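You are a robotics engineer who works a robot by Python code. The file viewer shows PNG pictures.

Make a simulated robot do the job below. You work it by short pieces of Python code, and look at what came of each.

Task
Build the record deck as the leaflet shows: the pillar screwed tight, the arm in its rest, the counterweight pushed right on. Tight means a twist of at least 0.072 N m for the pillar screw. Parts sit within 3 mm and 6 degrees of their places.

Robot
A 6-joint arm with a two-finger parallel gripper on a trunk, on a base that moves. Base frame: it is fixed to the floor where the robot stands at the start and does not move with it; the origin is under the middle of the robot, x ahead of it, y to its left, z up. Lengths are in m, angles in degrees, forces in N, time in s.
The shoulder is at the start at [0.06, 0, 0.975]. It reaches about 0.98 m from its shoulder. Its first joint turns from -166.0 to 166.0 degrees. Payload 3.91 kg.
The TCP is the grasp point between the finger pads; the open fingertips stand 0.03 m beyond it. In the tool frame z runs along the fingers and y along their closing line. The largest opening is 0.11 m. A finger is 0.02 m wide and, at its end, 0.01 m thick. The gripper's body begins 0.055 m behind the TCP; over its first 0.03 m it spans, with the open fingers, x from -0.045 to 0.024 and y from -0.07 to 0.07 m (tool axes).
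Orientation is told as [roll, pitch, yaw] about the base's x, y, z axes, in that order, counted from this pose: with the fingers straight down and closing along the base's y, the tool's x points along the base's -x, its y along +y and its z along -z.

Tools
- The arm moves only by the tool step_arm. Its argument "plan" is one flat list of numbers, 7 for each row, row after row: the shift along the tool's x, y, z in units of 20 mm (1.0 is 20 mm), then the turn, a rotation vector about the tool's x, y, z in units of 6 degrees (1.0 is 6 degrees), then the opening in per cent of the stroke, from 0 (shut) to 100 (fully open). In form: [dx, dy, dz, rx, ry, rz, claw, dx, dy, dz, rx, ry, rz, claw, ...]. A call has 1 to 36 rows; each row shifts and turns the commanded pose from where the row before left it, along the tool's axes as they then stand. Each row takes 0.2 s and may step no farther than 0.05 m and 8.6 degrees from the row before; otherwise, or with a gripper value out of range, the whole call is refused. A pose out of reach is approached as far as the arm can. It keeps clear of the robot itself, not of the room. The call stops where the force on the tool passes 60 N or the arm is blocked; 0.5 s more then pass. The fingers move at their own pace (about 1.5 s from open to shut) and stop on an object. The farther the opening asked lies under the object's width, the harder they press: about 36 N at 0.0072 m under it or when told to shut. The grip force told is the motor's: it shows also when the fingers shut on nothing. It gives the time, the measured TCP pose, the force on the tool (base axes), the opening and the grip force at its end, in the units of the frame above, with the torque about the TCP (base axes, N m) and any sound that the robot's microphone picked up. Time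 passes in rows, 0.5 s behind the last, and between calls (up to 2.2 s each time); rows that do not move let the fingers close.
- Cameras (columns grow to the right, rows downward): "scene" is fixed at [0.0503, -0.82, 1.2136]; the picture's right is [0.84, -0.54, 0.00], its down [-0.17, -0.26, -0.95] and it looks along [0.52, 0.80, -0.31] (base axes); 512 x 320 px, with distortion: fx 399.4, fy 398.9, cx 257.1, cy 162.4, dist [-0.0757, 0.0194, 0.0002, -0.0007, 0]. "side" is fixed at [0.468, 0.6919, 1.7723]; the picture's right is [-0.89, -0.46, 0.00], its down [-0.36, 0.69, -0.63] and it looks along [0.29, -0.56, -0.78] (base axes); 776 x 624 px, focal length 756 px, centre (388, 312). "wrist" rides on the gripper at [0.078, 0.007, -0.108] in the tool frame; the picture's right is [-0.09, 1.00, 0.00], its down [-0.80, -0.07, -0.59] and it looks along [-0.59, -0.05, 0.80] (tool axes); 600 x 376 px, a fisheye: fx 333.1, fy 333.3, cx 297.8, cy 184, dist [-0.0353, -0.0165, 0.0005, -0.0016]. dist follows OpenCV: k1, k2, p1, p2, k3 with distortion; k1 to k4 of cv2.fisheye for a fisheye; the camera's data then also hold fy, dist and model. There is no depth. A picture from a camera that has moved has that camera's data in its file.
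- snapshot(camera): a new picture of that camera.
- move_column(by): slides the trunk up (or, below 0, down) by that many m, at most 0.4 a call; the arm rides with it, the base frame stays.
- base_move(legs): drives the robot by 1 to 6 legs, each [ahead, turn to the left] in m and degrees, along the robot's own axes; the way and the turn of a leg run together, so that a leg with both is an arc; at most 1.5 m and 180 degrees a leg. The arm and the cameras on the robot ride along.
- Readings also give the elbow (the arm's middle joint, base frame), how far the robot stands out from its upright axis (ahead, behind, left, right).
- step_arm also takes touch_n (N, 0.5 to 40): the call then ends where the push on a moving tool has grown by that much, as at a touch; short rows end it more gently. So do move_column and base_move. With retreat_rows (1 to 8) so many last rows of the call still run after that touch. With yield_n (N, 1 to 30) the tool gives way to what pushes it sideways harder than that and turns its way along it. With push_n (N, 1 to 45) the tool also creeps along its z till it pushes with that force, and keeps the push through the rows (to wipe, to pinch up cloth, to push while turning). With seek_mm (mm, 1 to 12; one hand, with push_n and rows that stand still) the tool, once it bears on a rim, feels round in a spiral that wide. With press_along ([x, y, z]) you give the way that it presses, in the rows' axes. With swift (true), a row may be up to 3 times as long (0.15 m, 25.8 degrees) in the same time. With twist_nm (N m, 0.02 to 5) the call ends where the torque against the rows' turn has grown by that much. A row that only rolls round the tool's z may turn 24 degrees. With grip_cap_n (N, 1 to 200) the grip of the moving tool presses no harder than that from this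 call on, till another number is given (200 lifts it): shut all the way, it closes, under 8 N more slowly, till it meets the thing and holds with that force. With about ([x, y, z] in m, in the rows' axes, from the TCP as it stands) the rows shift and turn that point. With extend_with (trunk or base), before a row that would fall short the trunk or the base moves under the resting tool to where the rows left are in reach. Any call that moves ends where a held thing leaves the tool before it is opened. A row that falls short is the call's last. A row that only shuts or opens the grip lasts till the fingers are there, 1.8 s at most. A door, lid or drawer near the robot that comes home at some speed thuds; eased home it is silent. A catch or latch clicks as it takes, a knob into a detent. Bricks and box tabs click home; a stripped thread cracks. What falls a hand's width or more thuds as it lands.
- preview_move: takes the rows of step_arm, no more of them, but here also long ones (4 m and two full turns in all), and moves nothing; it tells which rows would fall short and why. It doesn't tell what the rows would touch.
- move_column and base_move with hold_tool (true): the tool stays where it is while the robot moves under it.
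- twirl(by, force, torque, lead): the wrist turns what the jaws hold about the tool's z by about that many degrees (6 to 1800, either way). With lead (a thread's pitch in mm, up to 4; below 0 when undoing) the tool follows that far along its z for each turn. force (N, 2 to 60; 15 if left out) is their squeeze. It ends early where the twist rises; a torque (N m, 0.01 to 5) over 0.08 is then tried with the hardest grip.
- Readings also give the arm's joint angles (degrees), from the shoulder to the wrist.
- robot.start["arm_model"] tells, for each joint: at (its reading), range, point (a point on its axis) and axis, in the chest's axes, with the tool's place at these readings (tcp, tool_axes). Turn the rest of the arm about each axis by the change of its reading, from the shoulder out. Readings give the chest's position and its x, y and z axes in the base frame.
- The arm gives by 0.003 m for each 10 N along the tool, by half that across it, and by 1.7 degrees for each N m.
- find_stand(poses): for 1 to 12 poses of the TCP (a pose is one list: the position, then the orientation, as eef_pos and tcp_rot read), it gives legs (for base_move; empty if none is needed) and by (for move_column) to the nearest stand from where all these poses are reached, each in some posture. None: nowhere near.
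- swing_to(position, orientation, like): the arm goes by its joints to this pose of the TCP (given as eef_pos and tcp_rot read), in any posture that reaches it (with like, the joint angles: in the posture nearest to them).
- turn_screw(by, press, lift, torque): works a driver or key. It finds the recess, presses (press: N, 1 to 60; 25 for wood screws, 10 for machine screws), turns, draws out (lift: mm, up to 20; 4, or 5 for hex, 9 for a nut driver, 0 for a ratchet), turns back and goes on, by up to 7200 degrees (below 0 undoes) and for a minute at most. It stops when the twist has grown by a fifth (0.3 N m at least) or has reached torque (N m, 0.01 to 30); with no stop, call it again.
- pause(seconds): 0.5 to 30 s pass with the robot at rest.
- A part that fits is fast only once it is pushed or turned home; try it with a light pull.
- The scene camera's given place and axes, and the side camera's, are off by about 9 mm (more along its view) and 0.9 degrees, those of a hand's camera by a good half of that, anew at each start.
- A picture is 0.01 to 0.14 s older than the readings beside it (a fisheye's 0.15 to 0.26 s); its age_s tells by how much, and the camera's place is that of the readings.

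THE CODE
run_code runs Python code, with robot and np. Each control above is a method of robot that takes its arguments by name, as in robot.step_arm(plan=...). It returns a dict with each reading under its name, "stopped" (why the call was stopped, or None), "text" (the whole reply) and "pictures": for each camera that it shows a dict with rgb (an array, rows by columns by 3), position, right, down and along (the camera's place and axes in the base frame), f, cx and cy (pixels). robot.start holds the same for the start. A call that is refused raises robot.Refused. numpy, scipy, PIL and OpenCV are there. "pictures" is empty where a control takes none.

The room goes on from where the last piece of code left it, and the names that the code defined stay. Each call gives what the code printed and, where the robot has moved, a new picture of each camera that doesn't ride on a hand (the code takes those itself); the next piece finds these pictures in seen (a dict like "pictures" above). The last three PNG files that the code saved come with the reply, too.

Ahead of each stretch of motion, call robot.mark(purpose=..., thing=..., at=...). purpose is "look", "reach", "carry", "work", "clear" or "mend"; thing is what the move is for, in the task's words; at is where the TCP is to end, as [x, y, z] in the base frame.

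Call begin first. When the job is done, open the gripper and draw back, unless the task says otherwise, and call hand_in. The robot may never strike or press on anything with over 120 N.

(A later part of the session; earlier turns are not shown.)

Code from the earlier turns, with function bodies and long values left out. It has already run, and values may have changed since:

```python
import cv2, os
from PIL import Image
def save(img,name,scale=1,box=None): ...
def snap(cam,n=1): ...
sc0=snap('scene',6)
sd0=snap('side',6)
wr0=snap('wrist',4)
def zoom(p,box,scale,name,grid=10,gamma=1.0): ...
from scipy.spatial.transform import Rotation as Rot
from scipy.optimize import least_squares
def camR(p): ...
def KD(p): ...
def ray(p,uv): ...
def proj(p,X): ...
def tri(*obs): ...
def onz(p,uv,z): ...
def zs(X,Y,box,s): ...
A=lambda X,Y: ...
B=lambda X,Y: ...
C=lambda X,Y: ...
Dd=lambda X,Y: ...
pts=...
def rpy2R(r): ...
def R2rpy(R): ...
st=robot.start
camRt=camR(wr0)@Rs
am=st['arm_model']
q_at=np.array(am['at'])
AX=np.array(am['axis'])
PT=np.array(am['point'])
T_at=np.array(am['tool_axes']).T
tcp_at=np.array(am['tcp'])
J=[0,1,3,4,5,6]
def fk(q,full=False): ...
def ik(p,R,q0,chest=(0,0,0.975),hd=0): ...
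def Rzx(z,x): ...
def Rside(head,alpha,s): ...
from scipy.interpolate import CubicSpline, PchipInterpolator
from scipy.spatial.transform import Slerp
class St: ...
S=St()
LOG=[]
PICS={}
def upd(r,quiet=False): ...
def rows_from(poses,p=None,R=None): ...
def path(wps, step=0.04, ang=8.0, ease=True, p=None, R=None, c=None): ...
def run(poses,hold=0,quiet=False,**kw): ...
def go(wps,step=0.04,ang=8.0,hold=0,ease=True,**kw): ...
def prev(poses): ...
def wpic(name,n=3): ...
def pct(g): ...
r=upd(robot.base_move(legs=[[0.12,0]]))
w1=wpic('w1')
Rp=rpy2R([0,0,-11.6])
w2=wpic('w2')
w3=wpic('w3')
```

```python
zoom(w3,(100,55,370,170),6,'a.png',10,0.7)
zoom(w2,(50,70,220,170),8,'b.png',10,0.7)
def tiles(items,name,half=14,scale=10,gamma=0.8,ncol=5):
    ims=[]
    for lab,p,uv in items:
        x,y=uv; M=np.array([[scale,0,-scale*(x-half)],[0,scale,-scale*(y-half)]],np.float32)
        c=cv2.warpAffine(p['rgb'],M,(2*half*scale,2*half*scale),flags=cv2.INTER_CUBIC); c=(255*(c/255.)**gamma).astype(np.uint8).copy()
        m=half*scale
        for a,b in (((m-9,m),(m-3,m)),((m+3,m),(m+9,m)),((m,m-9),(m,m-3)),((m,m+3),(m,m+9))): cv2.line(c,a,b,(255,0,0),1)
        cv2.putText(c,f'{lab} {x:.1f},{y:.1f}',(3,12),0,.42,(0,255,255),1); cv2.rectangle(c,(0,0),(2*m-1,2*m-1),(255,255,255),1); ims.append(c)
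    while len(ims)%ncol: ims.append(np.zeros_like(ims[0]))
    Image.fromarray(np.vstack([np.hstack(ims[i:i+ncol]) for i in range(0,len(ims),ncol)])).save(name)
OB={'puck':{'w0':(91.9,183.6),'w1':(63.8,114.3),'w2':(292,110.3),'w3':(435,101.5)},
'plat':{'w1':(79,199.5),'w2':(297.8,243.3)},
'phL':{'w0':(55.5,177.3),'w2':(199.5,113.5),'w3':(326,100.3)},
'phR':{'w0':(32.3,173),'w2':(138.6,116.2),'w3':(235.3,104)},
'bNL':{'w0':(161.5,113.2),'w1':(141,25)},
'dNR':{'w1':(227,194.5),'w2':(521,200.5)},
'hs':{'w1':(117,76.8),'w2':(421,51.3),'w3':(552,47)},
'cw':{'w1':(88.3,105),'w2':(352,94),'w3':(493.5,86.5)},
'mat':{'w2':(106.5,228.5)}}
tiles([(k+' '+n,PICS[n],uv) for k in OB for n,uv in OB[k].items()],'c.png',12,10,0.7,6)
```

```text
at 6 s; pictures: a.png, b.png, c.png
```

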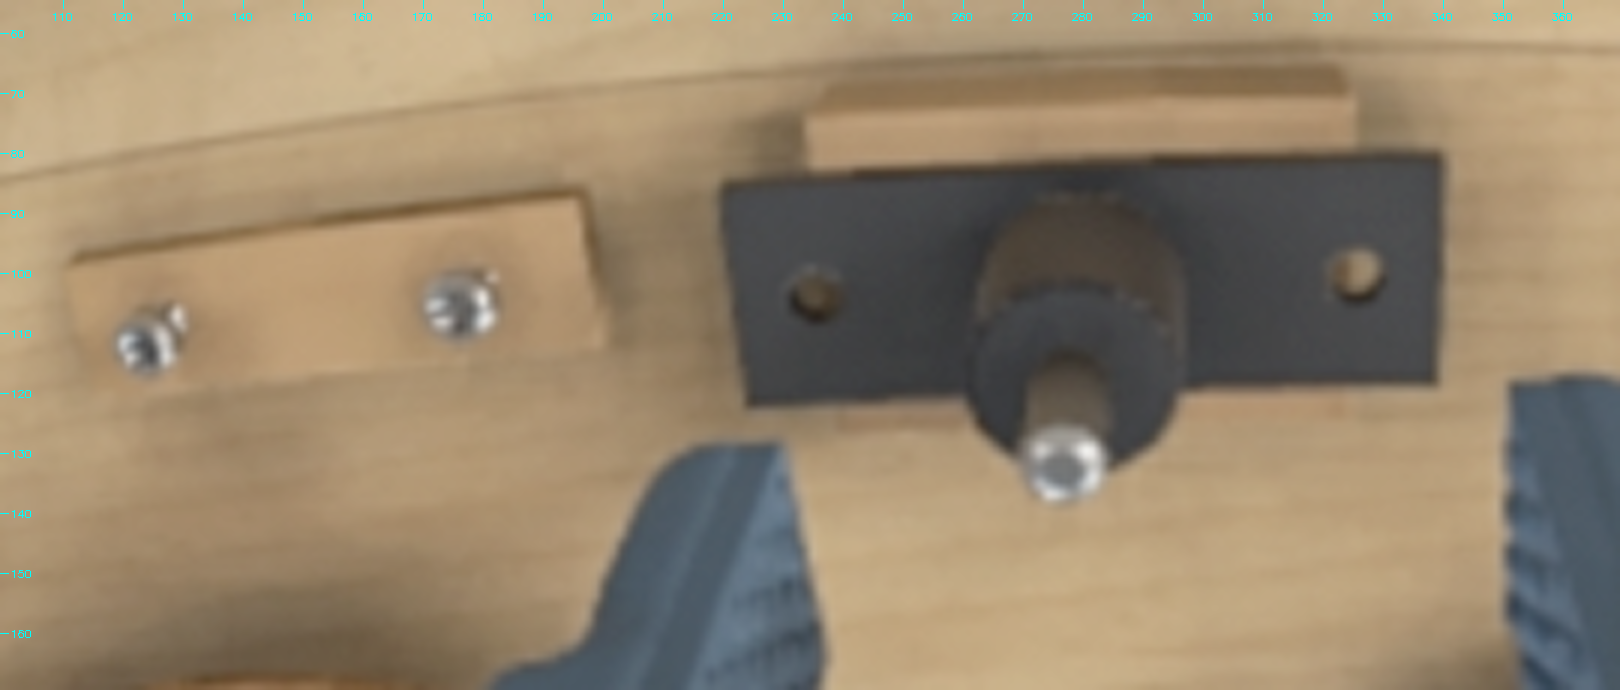

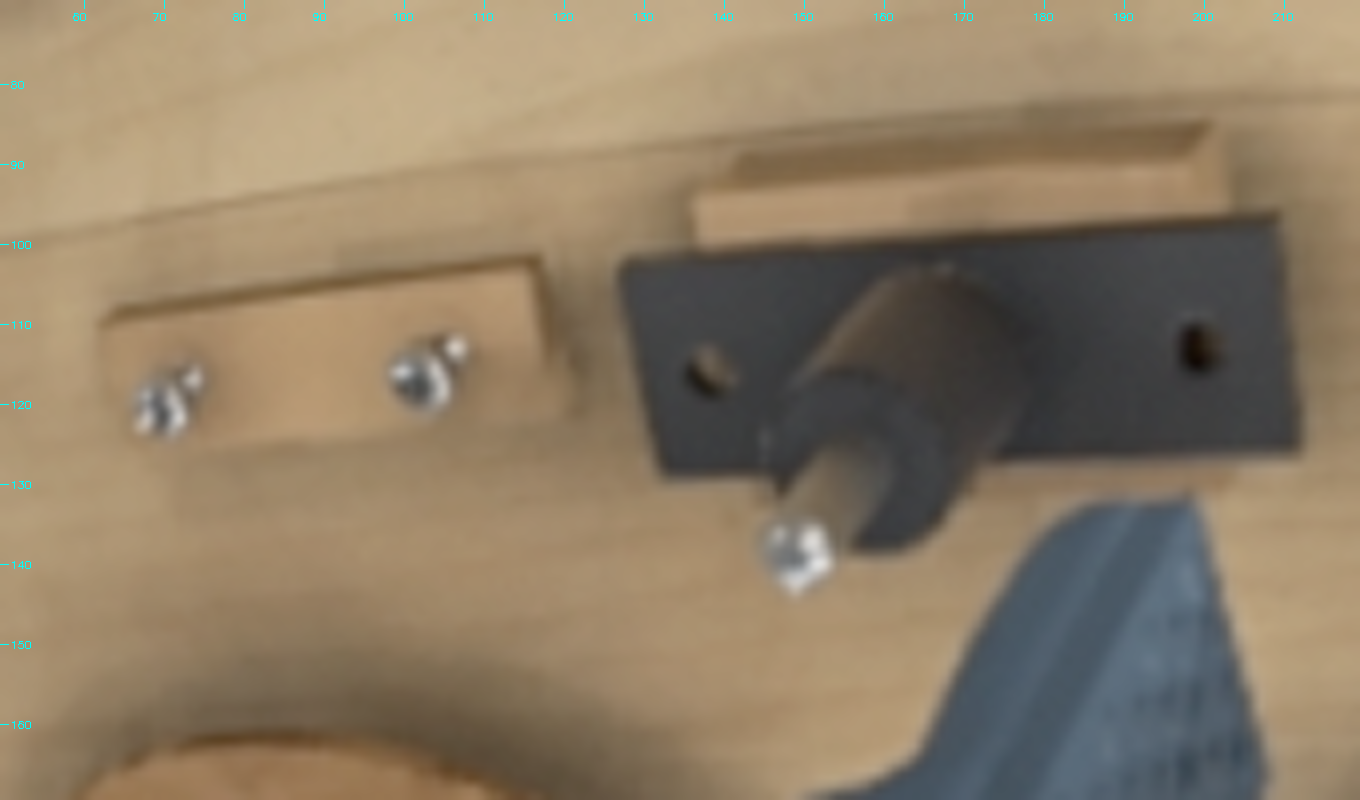

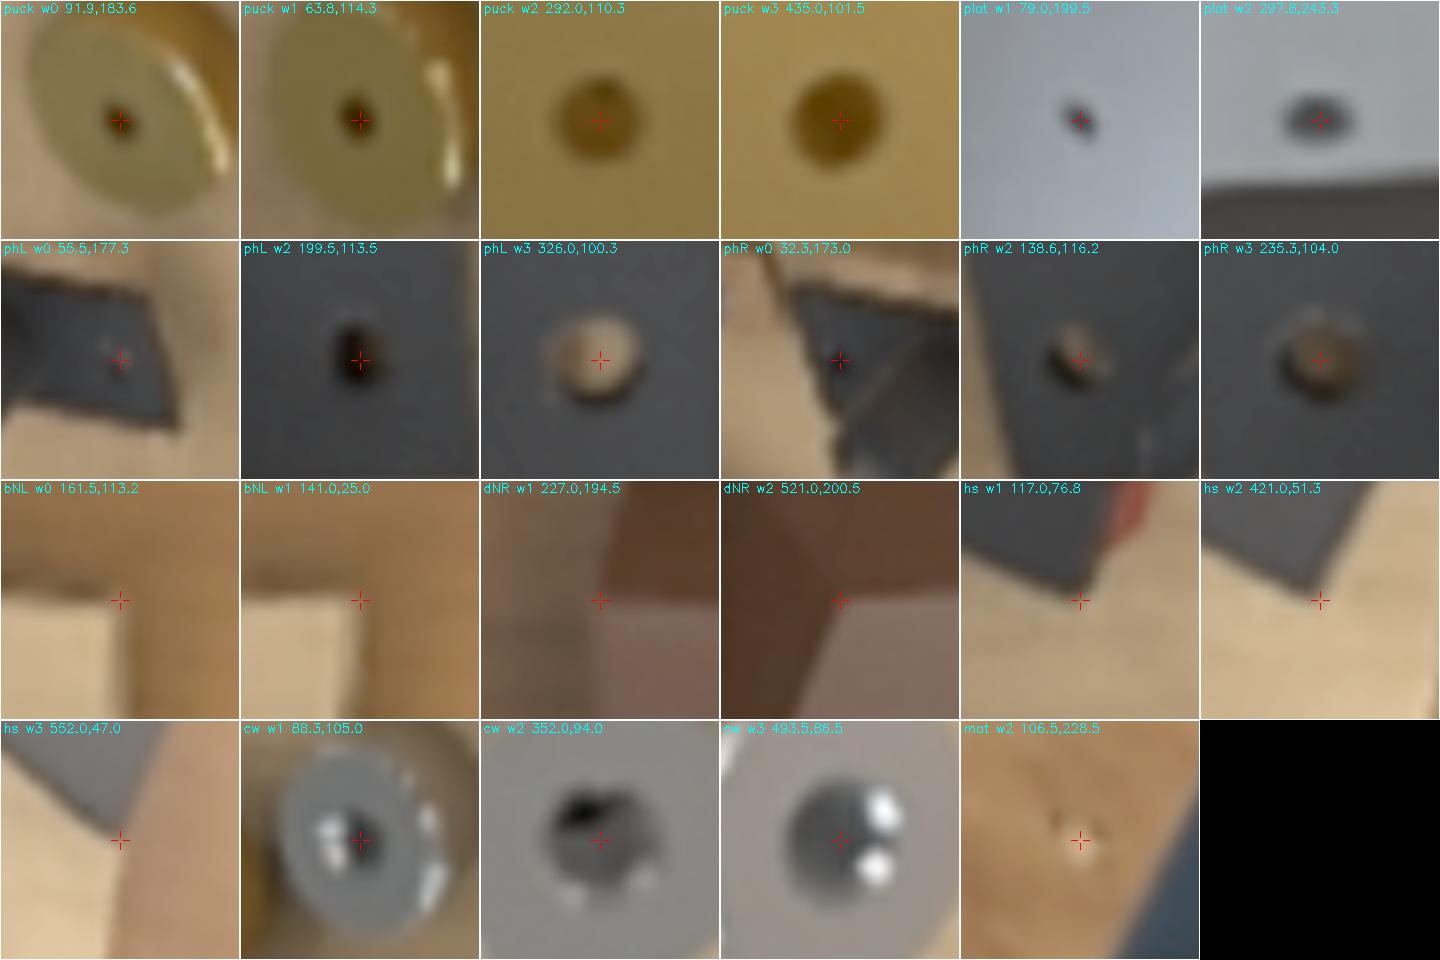

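```python
OB['puck']['w3']=(434.7,101.6); OB['plat']['w2']=(297.6,243.2); OB['bNL']={'w0':(161.2,112.9),'w1':(140.6,24.5)}; OB['hs']={'w1':(117.2,77),'w2':(420.5,51.4),'w3':(552,46.9)}
OB['cw']={'w1':(88.1,105),'w2':(352.2,94.3),'w3':(493.6,86.8)}; OB['phL']['w3']=(325.7,100.2); OB['phR']['w3']=(235.6,103.7); OB['phR']['w2']=(138.5,115.9);OB['phL']['w2']=(199.5,112.9)
del OB['mat']
OB['pin']={'w0':(30.7,192.3),'w2':(149.1,138.5),'w3':(276.8,132.4)}
OB['s1']={'w0':(18.8,167.8),'w2':(102.2,117.2),'w3':(176.2,106)}
OB['s2']={'w0':(5.6,165.6),'w2':(69.7,120.7),'w3':(124.1,112.2)}
OB['pc1']={'w0':(61.6,184.5),'w2':(212.4,126.4),'w3':(339.3,118.5)}
OB['pc2']={'w2':(132.2,129),'w3':(224.3,122.2)}
OB['pc3']={'w2':(126.7,102.3),'w3':(220,85.2)}
OB['pc4']={'w2':(209.5,96.8),'w3':(340.4,80.2)}
camT0=np.array([0.0798,0.0063,-0.1074])
FT=[(0.11,-1,1,(170.6,135.3)),(0.11,-1,-1,(180.8,169)),(0.11,1,1,(415,115.5)),(0.11,1,-1,(411.2,151.5)),(0.0769,-1,1,(198.8,131.7)),(0.0769,-1,-1,(208,166.8)),(0.0769,1,1,(384,116.8)),(0.0469,-1,1,(230.5,128.3)),(0.0469,-1,-1,(237.5,164.5)),(0.0469,1,1,(351.3,118.2))]
CAL=dict(t=camT0.copy(),R=camRt.copy()); ADJ={}
def toolpose(p):
    # mean of the two noisy readings of the hand's pose
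    Rc=camR(p).T@camRt; U,_,V=np.linalg.svd(Rc); Rc=U@V
    R=Rot.from_matrix([Rc,p['tR']]).mean().as_matrix(); return (p['tp']+p['position']-R@camT0)/2,R
def mkcam(p,tp,tR,t,Rc):
    c=dict(p); c['position']=tp+tR@t; c['right'],c['down'],c['along']=Rc@tR.T; return c
def W(n,adj=True):
    p=PICS[n]; tp,tR=toolpose(p)
    if adj and n in ADJ: tp=tp+ADJ[n][:3]; tR=Rot.from_rotvec(ADJ[n][3:]).as_matrix()@tR
    return mkcam(p,tp,tR,CAL['t'],CAL['R'])
def WT(n='w0'): return mkcam(PICS[n],np.zeros(3),np.eye(3),CAL['t'],CAL['R'])
PX={}
def ba(show=True):
    ks=[k for k in OB if len(OB[k])>1]; ns=sorted({n for k in ks for n in OB[k]}); tps={n:toolpose(PICS[n]) for n in ns}
    X0=np.array([tri(*[(W(n),uv) for n,uv in OB[k].items()])[0] for k in ks])
    def f(x):
        t=camT0+x[:3]; Rc=camRt@Rot.from_rotvec(x[3:6]).as_matrix(); dl,hw,dz=x[6:9]; a=x[9:9+6*len(ns)].reshape(-1,6); X=x[9+6*len(ns):].reshape(-1,3)
        res=[x[:3]/0.005,x[3:6]/0.008,[dl/0.01,hw/0.001,dz/0.0015],(a[:,:3]/0.0004).ravel(),(a[:,3:]/0.0014).ravel()]
        for j,n in enumerate(ns):
            c=mkcam(PICS[n],tps[n][0]+a[j,:3],Rot.from_rotvec(a[j,3:]).as_matrix()@tps[n][1],t,Rc)
            idx=[i for i,k in enumerate(ks) if n in OB[k]]
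            res.append(((proj(c,X[idx])-np.array([OB[ks[i]][n] for i in idx]))/0.35).ravel())
        c=mkcam(PICS['w0'],np.zeros(3),np.eye(3),t,Rc)
        res.append(((proj(c,np.array([[sx*(0.01+hw),s*(g/2+dl),0.03+dz] for g,s,sx,uv in FT]))-np.array([u[3] for u in FT]))/0.6).ravel())
        return np.concatenate(res)
    s=least_squares(f,np.r_[np.zeros(9+6*len(ns)),X0.ravel()],x_scale=0.001,loss='soft_l1',f_scale=2); x=s.x
    CAL['t']=camT0+x[:3]; CAL['R']=camRt@Rot.from_rotvec(x[3:6]).as_matrix(); CAL['f']=x[6:9]
    for j,n in enumerate(ns): ADJ[n]=x[9+6*j:15+6*j]
    for i,k in enumerate(ks): PX[k]=x[9+6*len(ns):].reshape(-1,3)[i]
    sd=np.sqrt(np.diag(np.linalg.inv(s.jac.T@s.jac)))
    print('t',CAL['t'],'rot',np.degrees(x[3:6]),'finger',x[6:9],'sd',sd[:9],'rms',np.sqrt(np.mean(s.fun**2)))
    if show:
        for k in ks: print(k,PX[k],np.round(np.concatenate([proj(W(n),PX[k])-uv for n,uv in OB[k].items()]),1))
        print(np.round(s.fun[-2*len(FT):]*.6,1))
ba()
def onplane(p,uv,n,d):
    r=ray(p,uv); n=np.array(n,float); return p['position']+r*((d-p['position']@n)/(r@n))[...,None]
print('far edges',onplane(WT(),[(180.8,169),(165,205),(143.5,251),(411.2,151.5),(430,188),(451.5,234)],[1,0,0],-0.01))
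print('outer',onplane(WT(),[(430,115),(437,120),(454,143.5),(468,147),(487,174),(519,219)],[1,0,0],0.01))
zoom(w3,(170,110,430,260),5,'a.png',10,0.6);
```

```text
t [ 0.0774  0.0099 -0.1102] rot [-0.0235 -0.1085 -0.001 ] finger [0.0055 0.0003 0.0002] sd [0.0009 0.0004 0.0018 0.0023 0.0047 0.0018 0.0004 0.0001 0.0015] rms 0.6221621553623773
puck [ 0.52   -0.1096  0.8328] [ 0.2  0.1 -0.1 -0.4 -0.   0.2  0.  -0. ]
plat [ 0.6565 -0.1394  0.848 ] [-0.   0.1  0.  -0. ]
phL [ 0.4999 -0.1854  0.8342] [-0.   0.3  0.1 -0.3 -0.1  0.1]
phR [ 0.4848 -0.2437  0.8334] [ 0.1 -0.1 -0.1 -0.   0.1  0.1]
bNL [0.4367 0.0359 0.809 ] [ 0.2 -0.1 -0.2  0. ]
dNR [0.6604 0.1126 0.8543] [ 0.  -0.1  0.   0.1]
hs [0.4893 0.0028 0.8368] [-0.1 -0.2  0.1  0.  -0.1  0.1]
cw [ 0.5172 -0.0585  0.833 ] [ 0.1  0.2 -0.1  0.1  0.1 -0.2]
pin [ 0.4928 -0.2147  0.8778] [-0.3 -0.7  0.1  0.3  0.  -0. ]
s1 [ 0.4737 -0.288   0.8274] [ 0.1  0.3  0.1 -0.3 -0.1  0.1]
s2 [ 0.462  -0.3311  0.8282] [-0.3 -0.1  0.1 -0.1  0.   0.1]
pc1 [ 0.5159 -0.1797  0.8332] [ 0.2  0.4 -0.1 -0.1 -0.  -0.1]
pc2 [ 0.4949 -0.2563  0.834 ] [ 0.   0.3 -0.  -0.2]
pc3 [ 0.4685 -0.2487  0.8342] [ 0.   0.1 -0.  -0.1]
pc4 [ 0.4894 -0.1725  0.8321] [-0.  -0.2  0.   0.1]
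[-0.5  0.2 -0.2  0.2  0.3 -0.   0.6  0.3  1.4 -0.   1.4 -0.2 -1.4 -0.1 -1.1  0.  -0.4 -0.4  0.2  0.1]
far edges [[-0.01   -0.0602  0.03  ]
 [-0.01   -0.0594  0.0002]
 [-0.01   -0.0602 -0.0288]
 [-0.01    0.0601  0.0301]
 [-0.01    0.0601 -0.0008]
 [-0.01    0.06   -0.0295]]
outer [[ 0.01    0.0686  0.0309]
 [ 0.01    0.0702  0.0252]
 [ 0.01    0.0697  0.0026]
 [ 0.01    0.0752 -0.0007]
 [ 0.01    0.0747 -0.0204]
 [ 0.01    0.0754 -0.0458]]
at 6 s; pictures: a.png
```

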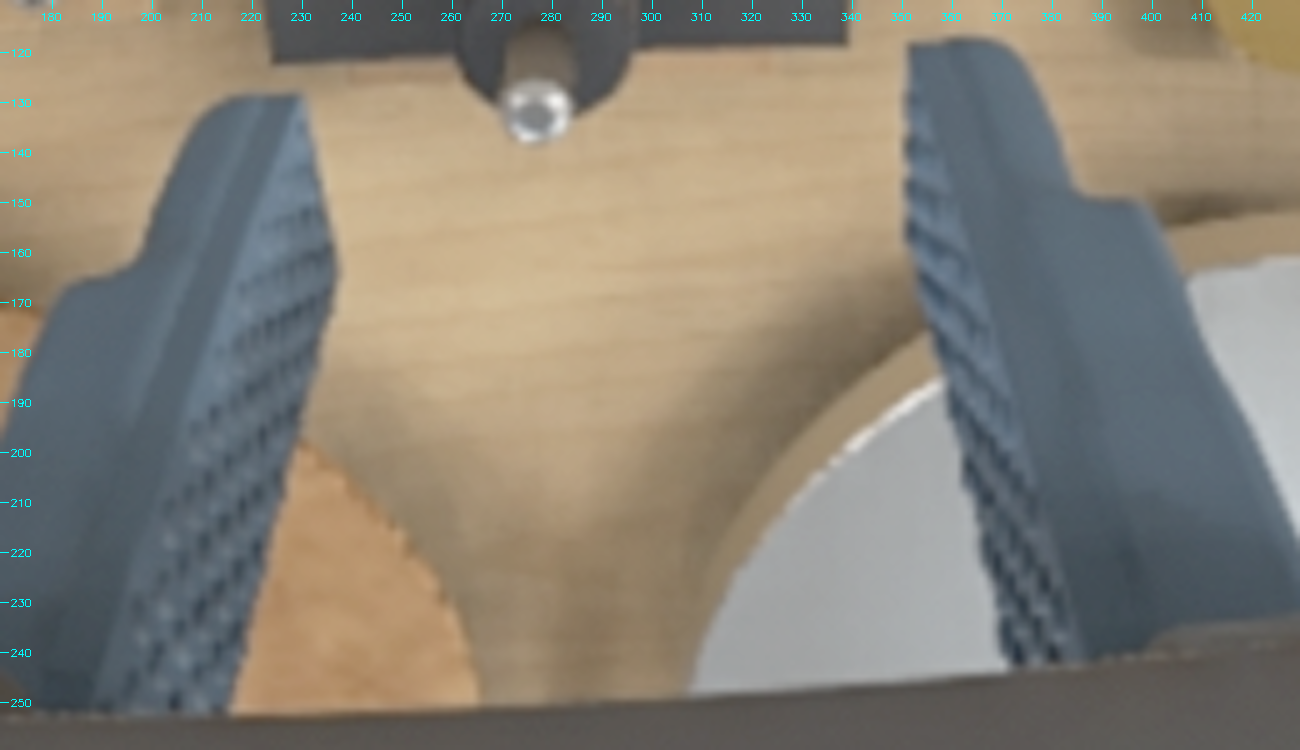

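```python
w3b=snap('wrist',3); print(w3b['age_s'], robot.snapshot(camera='wrist')['text'], robot.snapshot(camera='wrist')['taken'])
zoom(w3b,(170,110,430,260),5,'a.png',10,0.6)
sc1=snap('scene',4); zoom(sc1,(240,120,320,245),10,'b.png',10,0.7)
sd1=snap('side',4); zoom(sd1,(600,190,700,320),10,'c.png',10,0.7);
```

```text
0.249 taken
at 6 s; pictures: a.png, b.png, c.png
```

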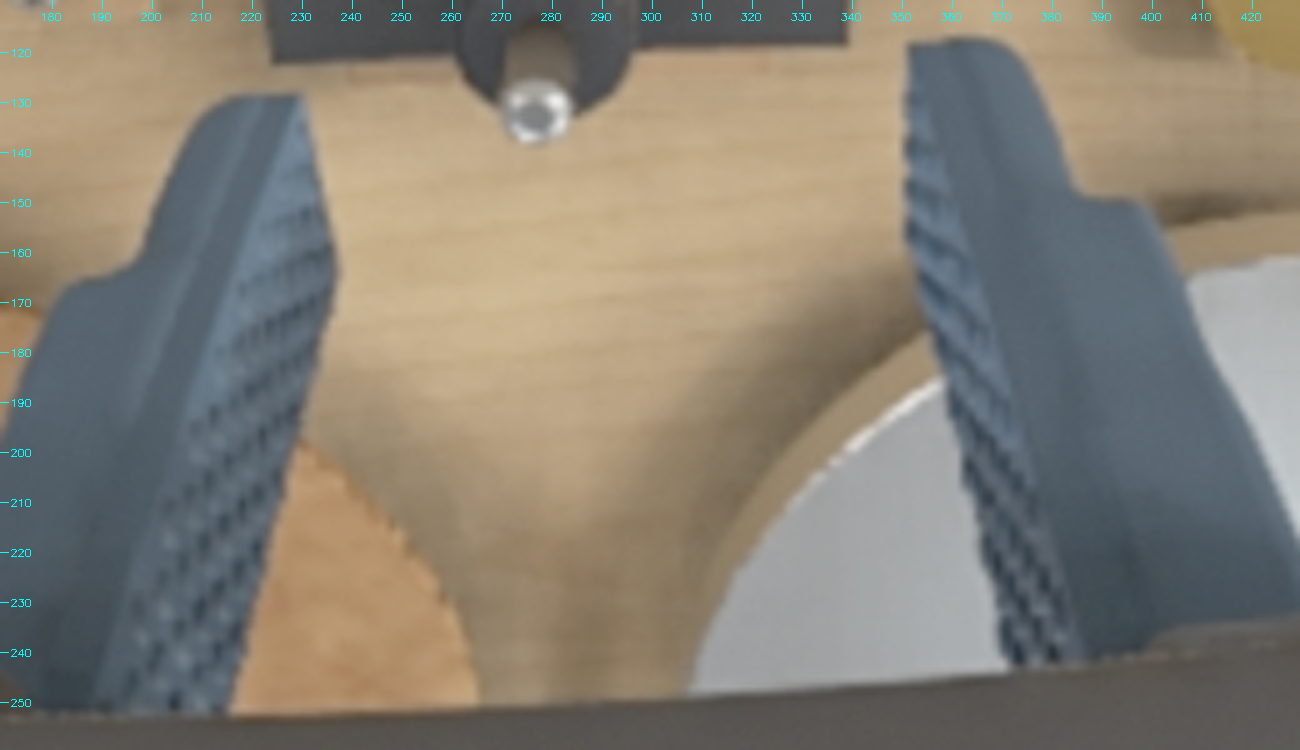

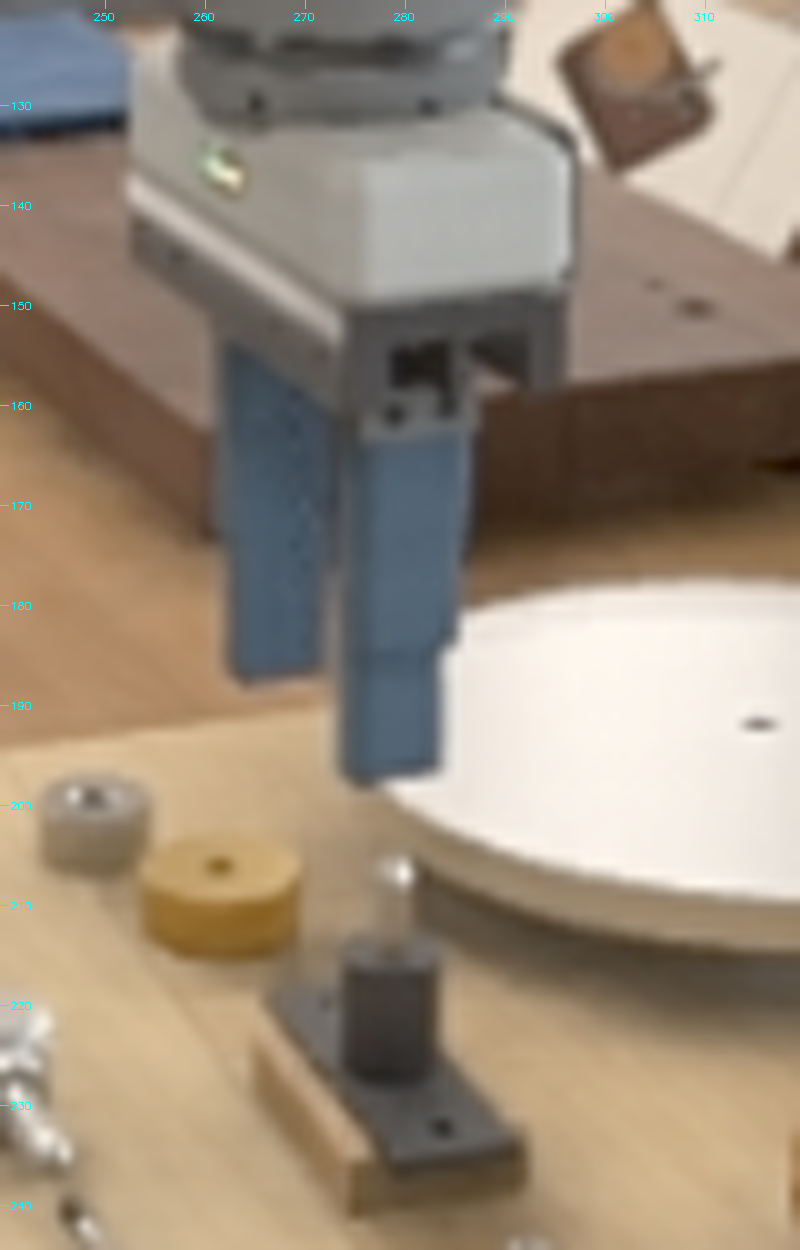

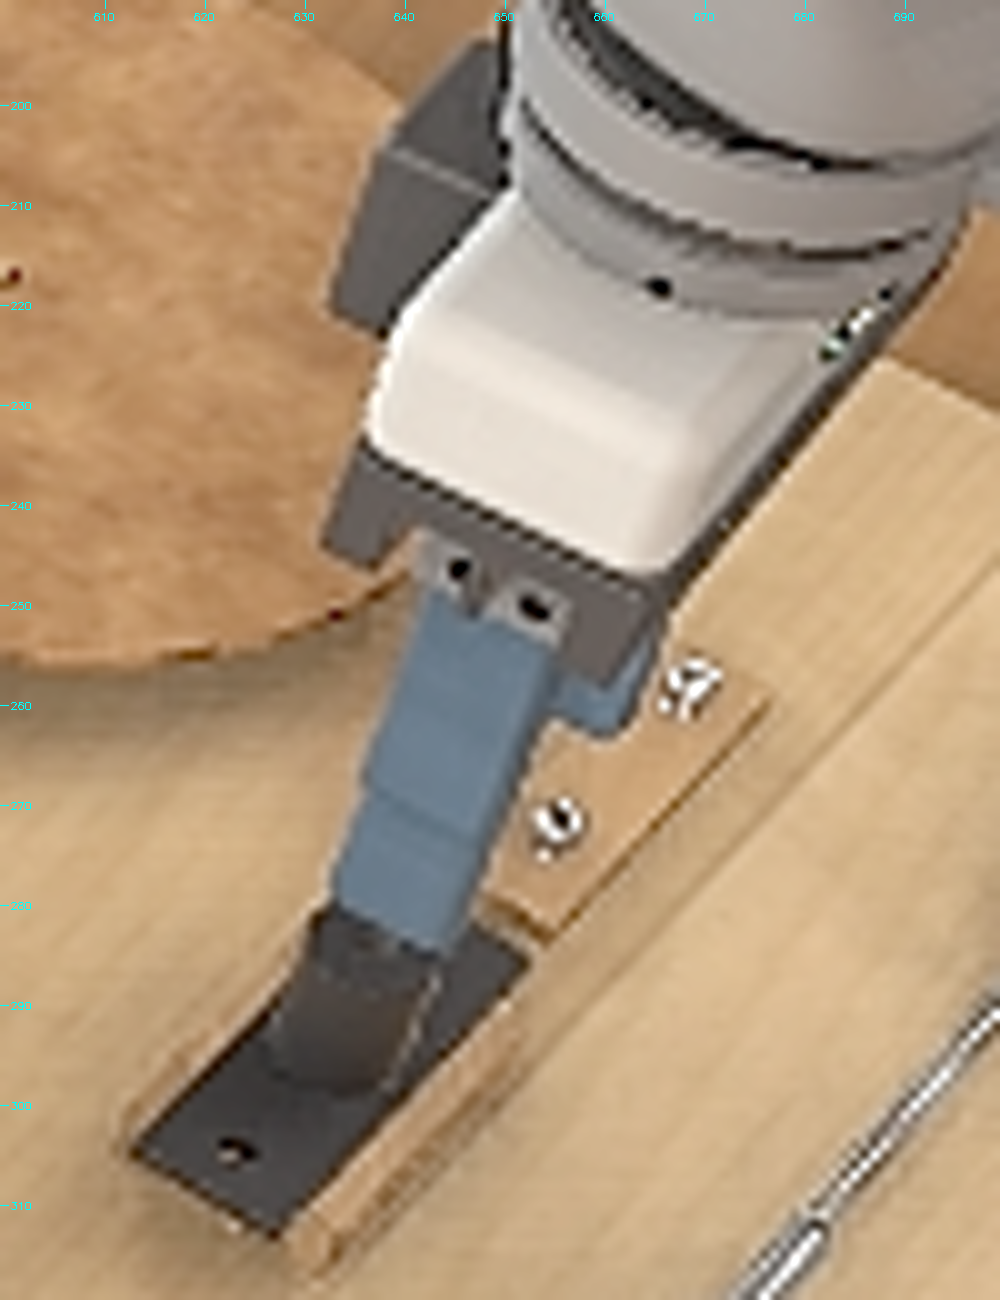

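```python
FIX={'sc':sc0,'sd':sd0}; FADJ={'sc':np.zeros(6),'sd':np.zeros(6)}
def FC(n,a=None,rgb=None):
    a=FADJ[n] if a is None else a; c=dict(FIX[n]); c['position']=c['position']+a[:3]; c['right'],c['down'],c['along']=camR(c)@Rot.from_rotvec(a[3:]).as_matrix().T
    if rgb is not None: c['rgb']=rgb
    return c
FO={k2:dict(sc=pts[k][0],sd=pts[k][1]) for k,k2 in dict(plat_hole='plat',cw='cw',puck='puck',pin='pin',scr1='s1',scr2='s2',hub='hub',boardNL='bNL',boardNR='bNR',pilhole='phL',spindle='spin',deckNR='dNR',deckFR='dFR',deckNL='dNL',deckFL='dFL',bighole='big',smallL='dhL',mat='mat',drvhole='drvhole').items()}
# points on the hand: (picture's pose name, camera, tool point as function of (Y,dl), pixel)
HO=[('w3','sd',lambda Y,dl:(-0.024,Y,-0.055),(631.8,243.7)),('w3','sd',lambda Y,dl:(0.024,Y,-0.055),(660.5,258)),
    ('w3','sc',lambda Y,dl:(-0.024,-Y,-0.055),(296,158.3)),('w3','sc',lambda Y,dl:(0.024,Y,-0.055),(252.7,145.3)),
    ('w0','sd',lambda Y,dl:(-0.024,Y,-0.055),(675,472.5)),('w0','sd',lambda Y,dl:(0.024,Y,-0.055),(724,493)),
    ('w3','sc',lambda Y,dl:(0,-0.0232-dl-0.007,0.03),(279,197.6)),('w3','sc',lambda Y,dl:(0,0.0232+dl,0.03),(267.5,187.5)),
    ('w0','sc',lambda Y,dl:(0,-0.055-dl-0.007,0.03),(151.3,103.8)),('w0','sc',lambda Y,dl:(0,0.055+dl,0.03),(136.8,97.5)),
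    ('w3','sd',lambda Y,dl:(0,0.0232+dl+0.009,0.028),(638,282.6))]
RAIL=[(-1,(68.7,250.6)),(1,(516,226))]
def ba(show=True):
    ks=[k for k in dict.fromkeys(list(OB)+list(FO)) if len(OB.get(k,{}))+len(FO.get(k,{}))>1]; ns=sorted({n for k in ks for n in OB.get(k,{})}); tps={n:toolpose(PICS[n]) for n in ns}
    X0=np.array([tri(*([(W(n),uv) for n,uv in OB.get(k,{}).items()]+[(FC(n),uv) for n,uv in FO.get(k,{}).items()]))[0] for k in ks]); o=24
    def f(x):
        t=camT0+x[:3]; Rc=camRt@Rot.from_rotvec(x[3:6]).as_matrix(); dl,hw,dz,dY,g2,g3=x[6:12]; fa=dict(sc=x[12:18],sd=x[18:24]); a=x[o:o+6*len(ns)].reshape(-1,6); X=x[o+6*len(ns):].reshape(-1,3)
        res=[x[:3]/0.006,x[3:6]/0.008,[dl/0.01,hw/0.0015,dz/0.0015,dY/0.005,g2/.005,g3/.005],(a[:,:3]/0.0004).ravel(),(a[:,3:]/0.0014).ravel()]
        fc={n:FC(n,fa[n]) for n in fa}
        for n in fa:
            res+= [fa[n][:3]/0.009,fa[n][3:]/0.012]; idx=[i for i,k in enumerate(ks) if n in FO.get(k,{})]
            res.append(((proj(fc[n],X[idx])-np.array([FO[ks[i]][n] for i in idx]))/0.4).ravel())
        for j,n in enumerate(ns):
            c=mkcam(PICS[n],tps[n][0]+a[j,:3],Rot.from_rotvec(a[j,3:]).as_matrix()@tps[n][1],t,Rc)
            idx=[i for i,k in enumerate(ks) if n in OB.get(k,{})]
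            res.append(((proj(c,X[idx])-np.array([OB[ks[i]][n] for i in idx]))/0.35).ravel())
        for n,cn,fn,uv in HO: res.append((proj(fc[cn],tps[n][0]+tps[n][1]@np.array(fn(0.07+dY,dl)))-uv)/0.8)
        c=mkcam(PICS['w0'],np.zeros(3),np.eye(3),t,Rc); gg={0.0769:g2,0.0469:g3}
        res.append(((proj(c,np.array([[0.024,s*(0.07+dY),-0.055] for s,uv in RAIL]))-np.array([u[1] for u in RAIL]))/3).ravel())
        res.append(((proj(c,np.array([[sx*(0.01+hw),s*((g+gg.get(g,0))/2+dl),0.03+dz] for g,s,sx,uv in FT]))-np.array([u[3] for u in FT]))/0.6).ravel())
        return np.concatenate(res)
    s=least_squares(f,np.r_[np.zeros(o+6*len(ns)),X0.ravel()],x_scale=0.001,loss='soft_l1',f_scale=2); x=s.x
    CAL['t']=camT0+x[:3]; CAL['R']=camRt@Rot.from_rotvec(x[3:6]).as_matrix(); CAL['f']=x[6:12]; FADJ['sc']=x[12:18]; FADJ['sd']=x[18:24]
    for j,n in enumerate(ns): ADJ[n]=x[o+6*j:o+6+6*j]
    for i,k in enumerate(ks): PX[k]=x[o+6*len(ns):].reshape(-1,3)[i]
    sd=np.sqrt(np.diag(np.linalg.inv(s.jac.T@s.jac)))
    print('t',CAL['t'],'rot',np.degrees(x[3:6]),'dl,hw,dz,dY,g2,g3',x[6:12],'\nsd',sd[:12],'rms',np.sqrt(np.mean(s.fun**2)),FADJ)
    if show:
        for k in ks: print(k,PX[k],np.round(np.concatenate([proj(W(n),PX[k])-uv for n,uv in OB.get(k,{}).items()]+[proj(FC(n),PX[k])-uv for n,uv in FO.get(k,{}).items()]),1))
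        m=2*len(FT); print(np.round(s.fun[-m:]*.6,1),np.round(s.fun[-m-4:-m]*3,1),np.round(s.fun[-m-4-2*len(HO):-m-4]*.8,1))
ba()
```

```text
t [ 0.0725  0.0096 -0.1   ] rot [-0.1558 -0.0146 -0.0854] dl,hw,dz,dY,g2,g3 [ 0.0013 -0.0004  0.001  -0.0155  0.0039  0.0041] 
sd [0.0007 0.0003 0.0007 0.0017 0.0036 0.0015 0.0004 0.0001 0.0009 0.0007 0.0005 0.0006] rms 0.6267288080345773 {'sc': array([ 0.0007,  0.001 , -0.0041, -0.0017,  0.0027, -0.0053]), 'sd': array([ 0.0087,  0.0001,  0.0045,  0.0003, -0.0026,  0.0016])}
puck [ 0.5251 -0.1115  0.8229] [ 0.3 -0.  -0.1 -0.4 -0.   0.2  0.   0.   0.1  0.   0.1 -0. ]
plat [ 0.6625 -0.1419  0.8376] [ 0.1  0.1 -0.1  0.1  0.   0.   0.2  0.2]
phL [ 0.5047 -0.187   0.825 ] [-0.1  0.2  0.  -0.4  0.   0.1  0.8 -0.1  0.   0. ]
phR [ 0.4896 -0.2452  0.8244] [ 0.1 -0.1 -0.2 -0.   0.1  0.1]
bNL [0.4409 0.0365 0.8041] [ 0.1  0.5 -0.7 -0.3 -0.2  0.2 -0.4  1. ]
dNR [0.6669 0.111  0.8429] [ 0.2 -0.1 -0.1  0.  -0.4 -0.1  0.  -0.3]
hs [0.4947 0.0009 0.8264] [-0.1 -0.1  0.2 -0.  -0.2  0.1]
cw [ 0.5225 -0.0604  0.8228] [ 0.1  0.2 -0.1  0.1  0.  -0.2  0.1 -0.1  0.1  0. ]
pin [ 0.4976 -0.2161  0.8685] [-0.2 -0.8  0.1  0.4  0.1  0.1 -0.1  0.3  0.5  0. ]
s1 [ 0.4783 -0.2891  0.8188] [ 0.   0.4  0.  -0.3 -0.1  0.1 -0.   0.   0.   0.3]
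s2 [ 0.4667 -0.3325  0.8189] [-0.2 -0.2  0.2 -0.2 -0.1  0.   0.2 -0.2 -0.2 -0.4]
pc1 [ 0.5208 -0.1815  0.8238] [ 0.2  0.3 -0.1 -0.1 -0.  -0.1]
pc2 [ 0.4996 -0.2577  0.8251] [ 0.   0.3 -0.  -0.2]
pc3 [ 0.4733 -0.2501  0.8252] [ 0.   0.1 -0.  -0.1]
pc4 [ 0.4944 -0.1742  0.8226] [-0.  -0.2  0.   0.1]
hub [ 0.431  -0.1649  0.8311] [-0.2  0.1 -0.1 -0.1]
bNR [ 0.3219 -0.4083  0.8056] [-0.  0. -0. -0.]
spin [0.8311 0.3022 0.8786] [ 0.2 -0.1  0.   0.1]
dFR [0.9116 0.0609 0.8436] [ 0.2 -0.2  0.1  0.1]
dNL [0.737  0.4434 0.8404] [ 0.3 -0.1  0.1  0.1]
dFL [0.9806 0.3957 0.8418] [-0.4  0.2 -0.1 -0.1]
big [0.8705 0.1282 0.8437] [ 0.1 -0.   0.   0. ]
dhL [0.8778 0.1571 0.8425] [-0.1  0.  -0.  -0. ]
mat [ 0.6029 -0.3647  0.8295] [-0.4  0.2 -0.2 -0.4]
drvhole [ 0.3689 -0.3931  0.8389] [-0.  0. -0. -0.]
[-0.1  0.2  0.3  0.2 -0.  -0.   0.4  0.3  0.   0.2  0.2 -0.1  0.1 -0.2 -0.6 -0.   0.2 -0.4 -0.4  0.1] [-0.6 -2.  -0.9 -2.4] [-1.1  0.2  0.5  1.   0.6 -0.3 -1.   0.3 -1.4 -1.   1.1  0.1 -0.1 -0.5  0.2 -0.3  0.2 -0.   0.2  0.2 -0.2 -1.3]
at 6 s; pictures: none, as the robot has not moved
```

```python
Rp=rpy2R([0,0,-14.5]); pil=np.array([0.4972,-0.2161,0.861])
robot.mark(purpose='reach',thing='pillar',at=pil.tolist())
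go([(pil+[0,0,0.035],Rp,36),(pil,Rp,32)],step=0.02,hold=1)
w4=wpic('w4'); save(w4['rgb'],'a.png',2)
c=W('w4'); print([ (k,proj(c,PX[k])) for k in ('pin','phL','phR','s1','puck')])
```

```text
t 8.0 p [0.4974, -0.2168, 0.8612] r [-0.3, -0.1, -14.6] F [-0.2, 0.7, 0.9] M [-0.01, -0.02, -0.01] gap 0.0353 grip 0.1 q [34.2, 15.4, 0.0, 130.2, -0.5, 34.3, -19.2] stop None ["joints allow a turn about the tool's z of: [190.0, -150.0]"]
w4 cam in tool [ 0.0784  0.0081 -0.1091] [-0.0349 -0.042  -0.0612]
[('pin', array([289.0014, 191.6002])), ('phL', array([355.9683, 128.7187])), ('phR', array([228.8854, 138.0254])), ('s1', array([150.7934, 142.4338])), ('puck', array([497.0964, 124.0253]))]
at 8 s; pictures: scene, side, a.png
```

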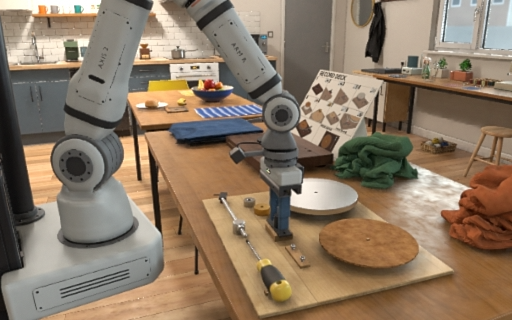

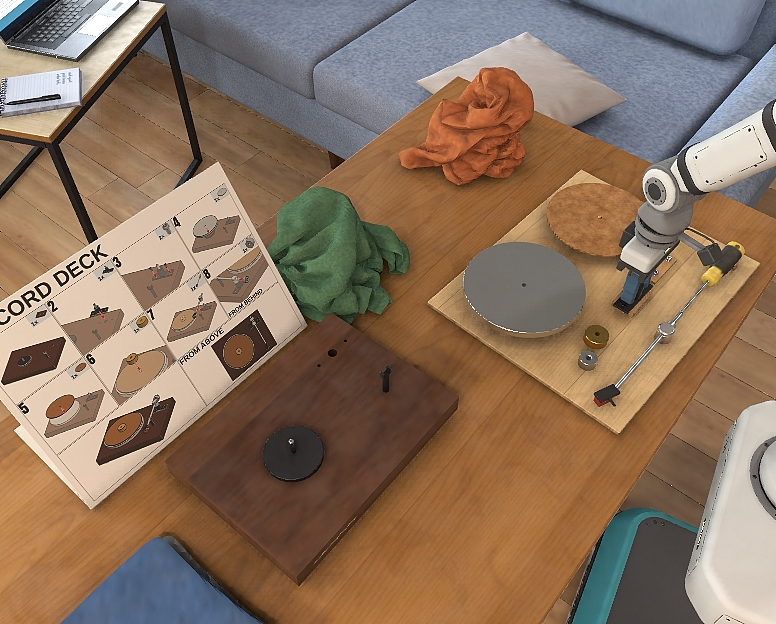

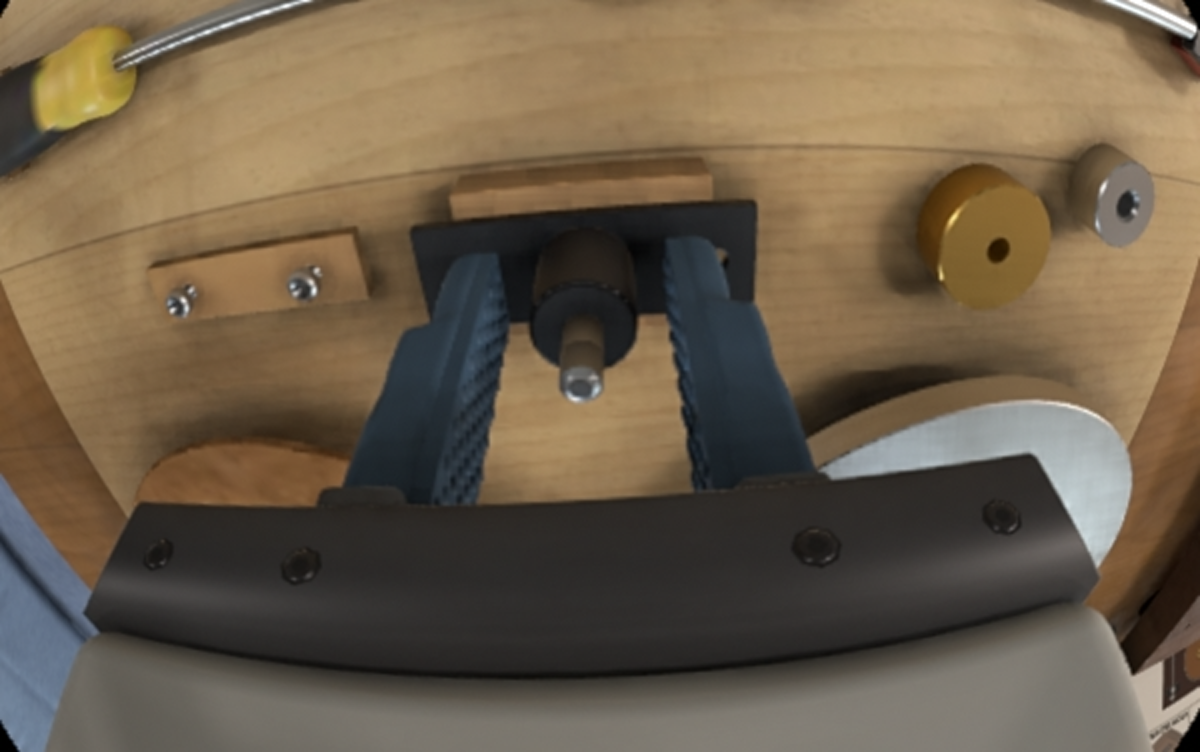

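```python
def grip(c,n=1,**kw):
    r=robot.step_arm(plan=[0,0,0,0,0,0,float(c)]*n,**kw); S.claw=float(c); return upd(r)
grip(0)
w5=wpic('w5'); zoom(w5,(180,70,400,220),6,'a.png',10,0.6)
assert 0.014<S.gap<0.024
Rd=rpy2R([0,0,-11.8])
robot.mark(purpose='carry',thing='pillar',at=[0.8705,0.128,0.88])
P=path([(S.p+[0,0,0.03],None),((0.54,-0.18,0.945),None),((0.80,0.07,0.955),Rd),((0.855,0.125,0.935),Rd)],step=0.04)
prev(P)
```

```text
t 8.8 p [0.4976, -0.2168, 0.8608] r [-0.3, -0.1, -14.6] F [-0.2, -0.3, -0.4] M [0.0, 0.01, -0.01] gap 0.0209 grip 36.3 q [34.2, 15.5, 0.0, 130.2, -0.4, 34.2, -19.2] stop None ['mean force: [0.13, -0.09, 0.15]', "joints allow a turn about the tool's z of: [190.0, -150.0]"]
w5 cam in tool [ 0.0784  0.0081 -0.1091] [-0.0569 -0.0426 -0.0623]
16 rows: every row is in reach
at 9 s; pictures: scene, side, a.png
```

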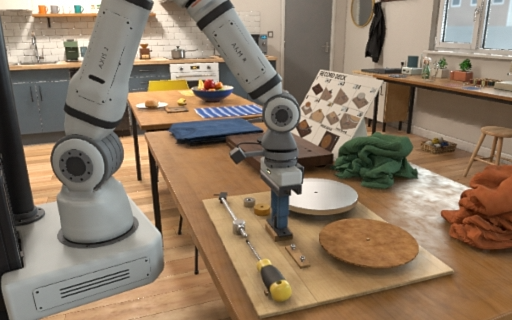

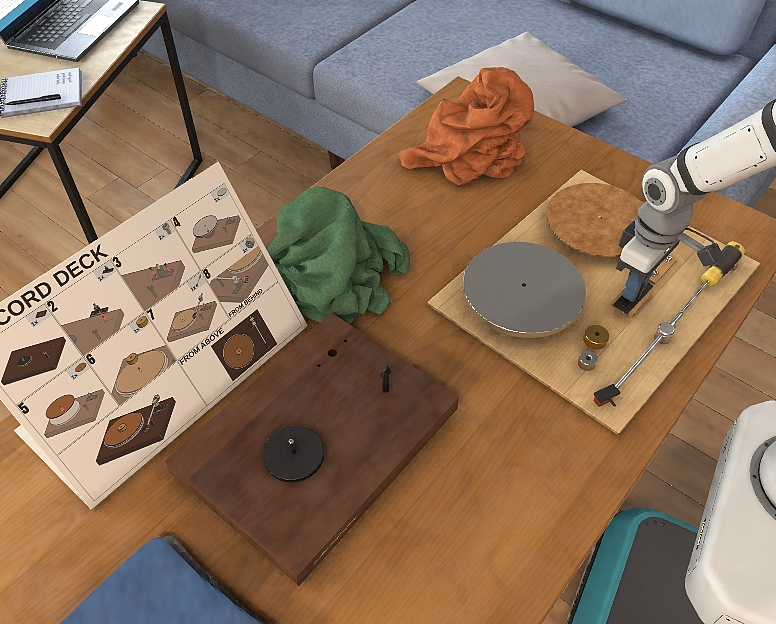

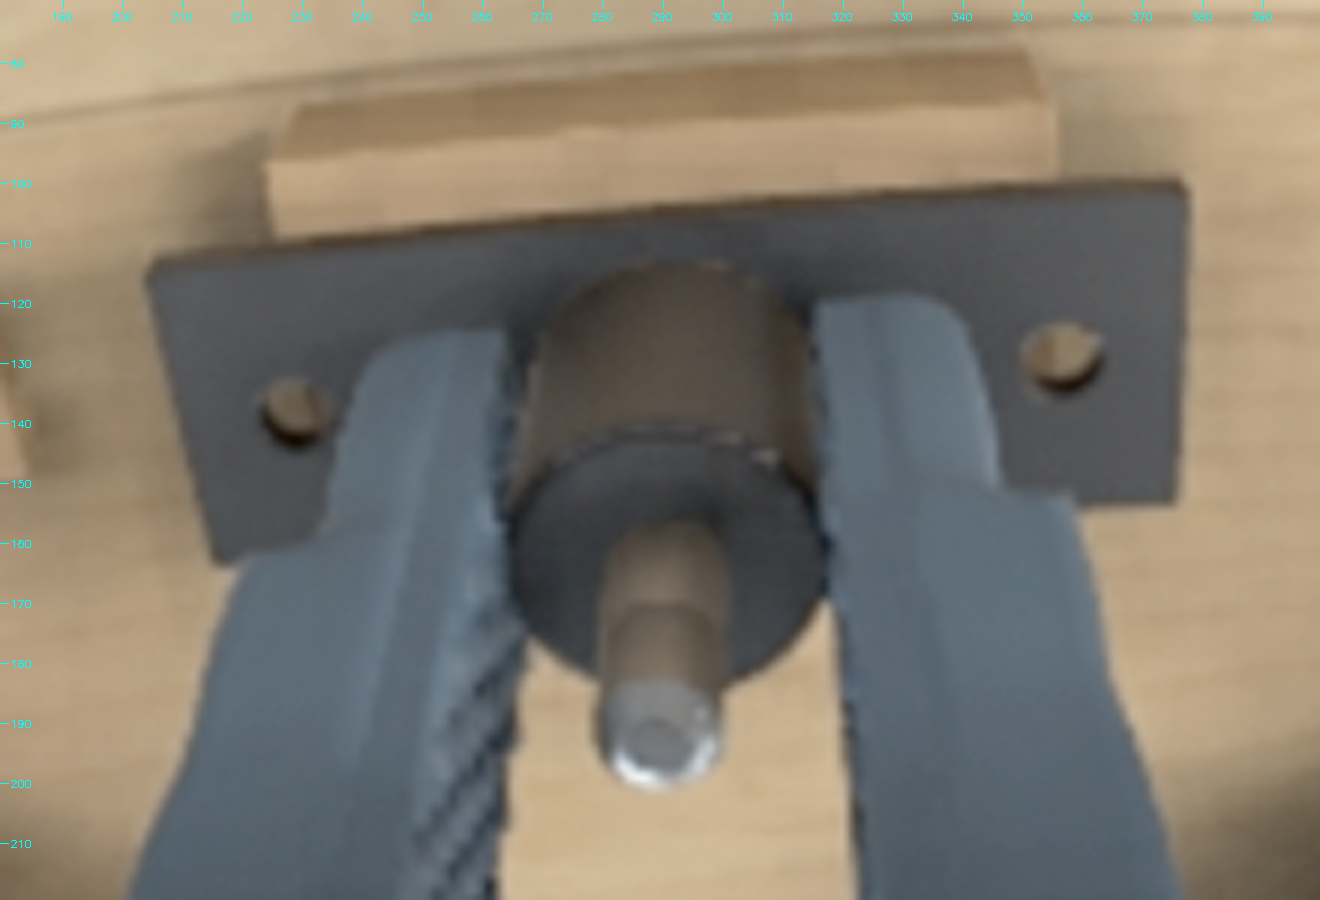

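```python
P=path([(S.p+[0,0,0.035],None),((0.54,-0.18,0.95),None),((0.81,0.075,0.965),Rd),((0.8705,0.128,0.945),Rd)],step=0.04)
run(P,hold=1)
w6=wpic('w6'); save(w6['rgb'],'a.png',2); zoom(w6,(180,50,400,200),6,'b.png',10,0.6);
```

```text
t 13.3 p [0.8737, 0.127, 0.947] r [0.3, -0.1, -12.0] F [-0.9, 0.2, -1.7] M [-0.01, -0.01, -0.03] gap 0.0209 grip 36.2 q [-10.3, 50.7, 0.0, 52.4, 0.1, 76.7, 22.4] stop None ["joints allow a turn about the tool's z of: [150.0, -190.0]"]
w6 cam in tool [ 0.0792  0.0057 -0.1079] [ 0.1733 -0.0247  0.1174]
at 13 s; pictures: scene, side, a.png, b.png
```

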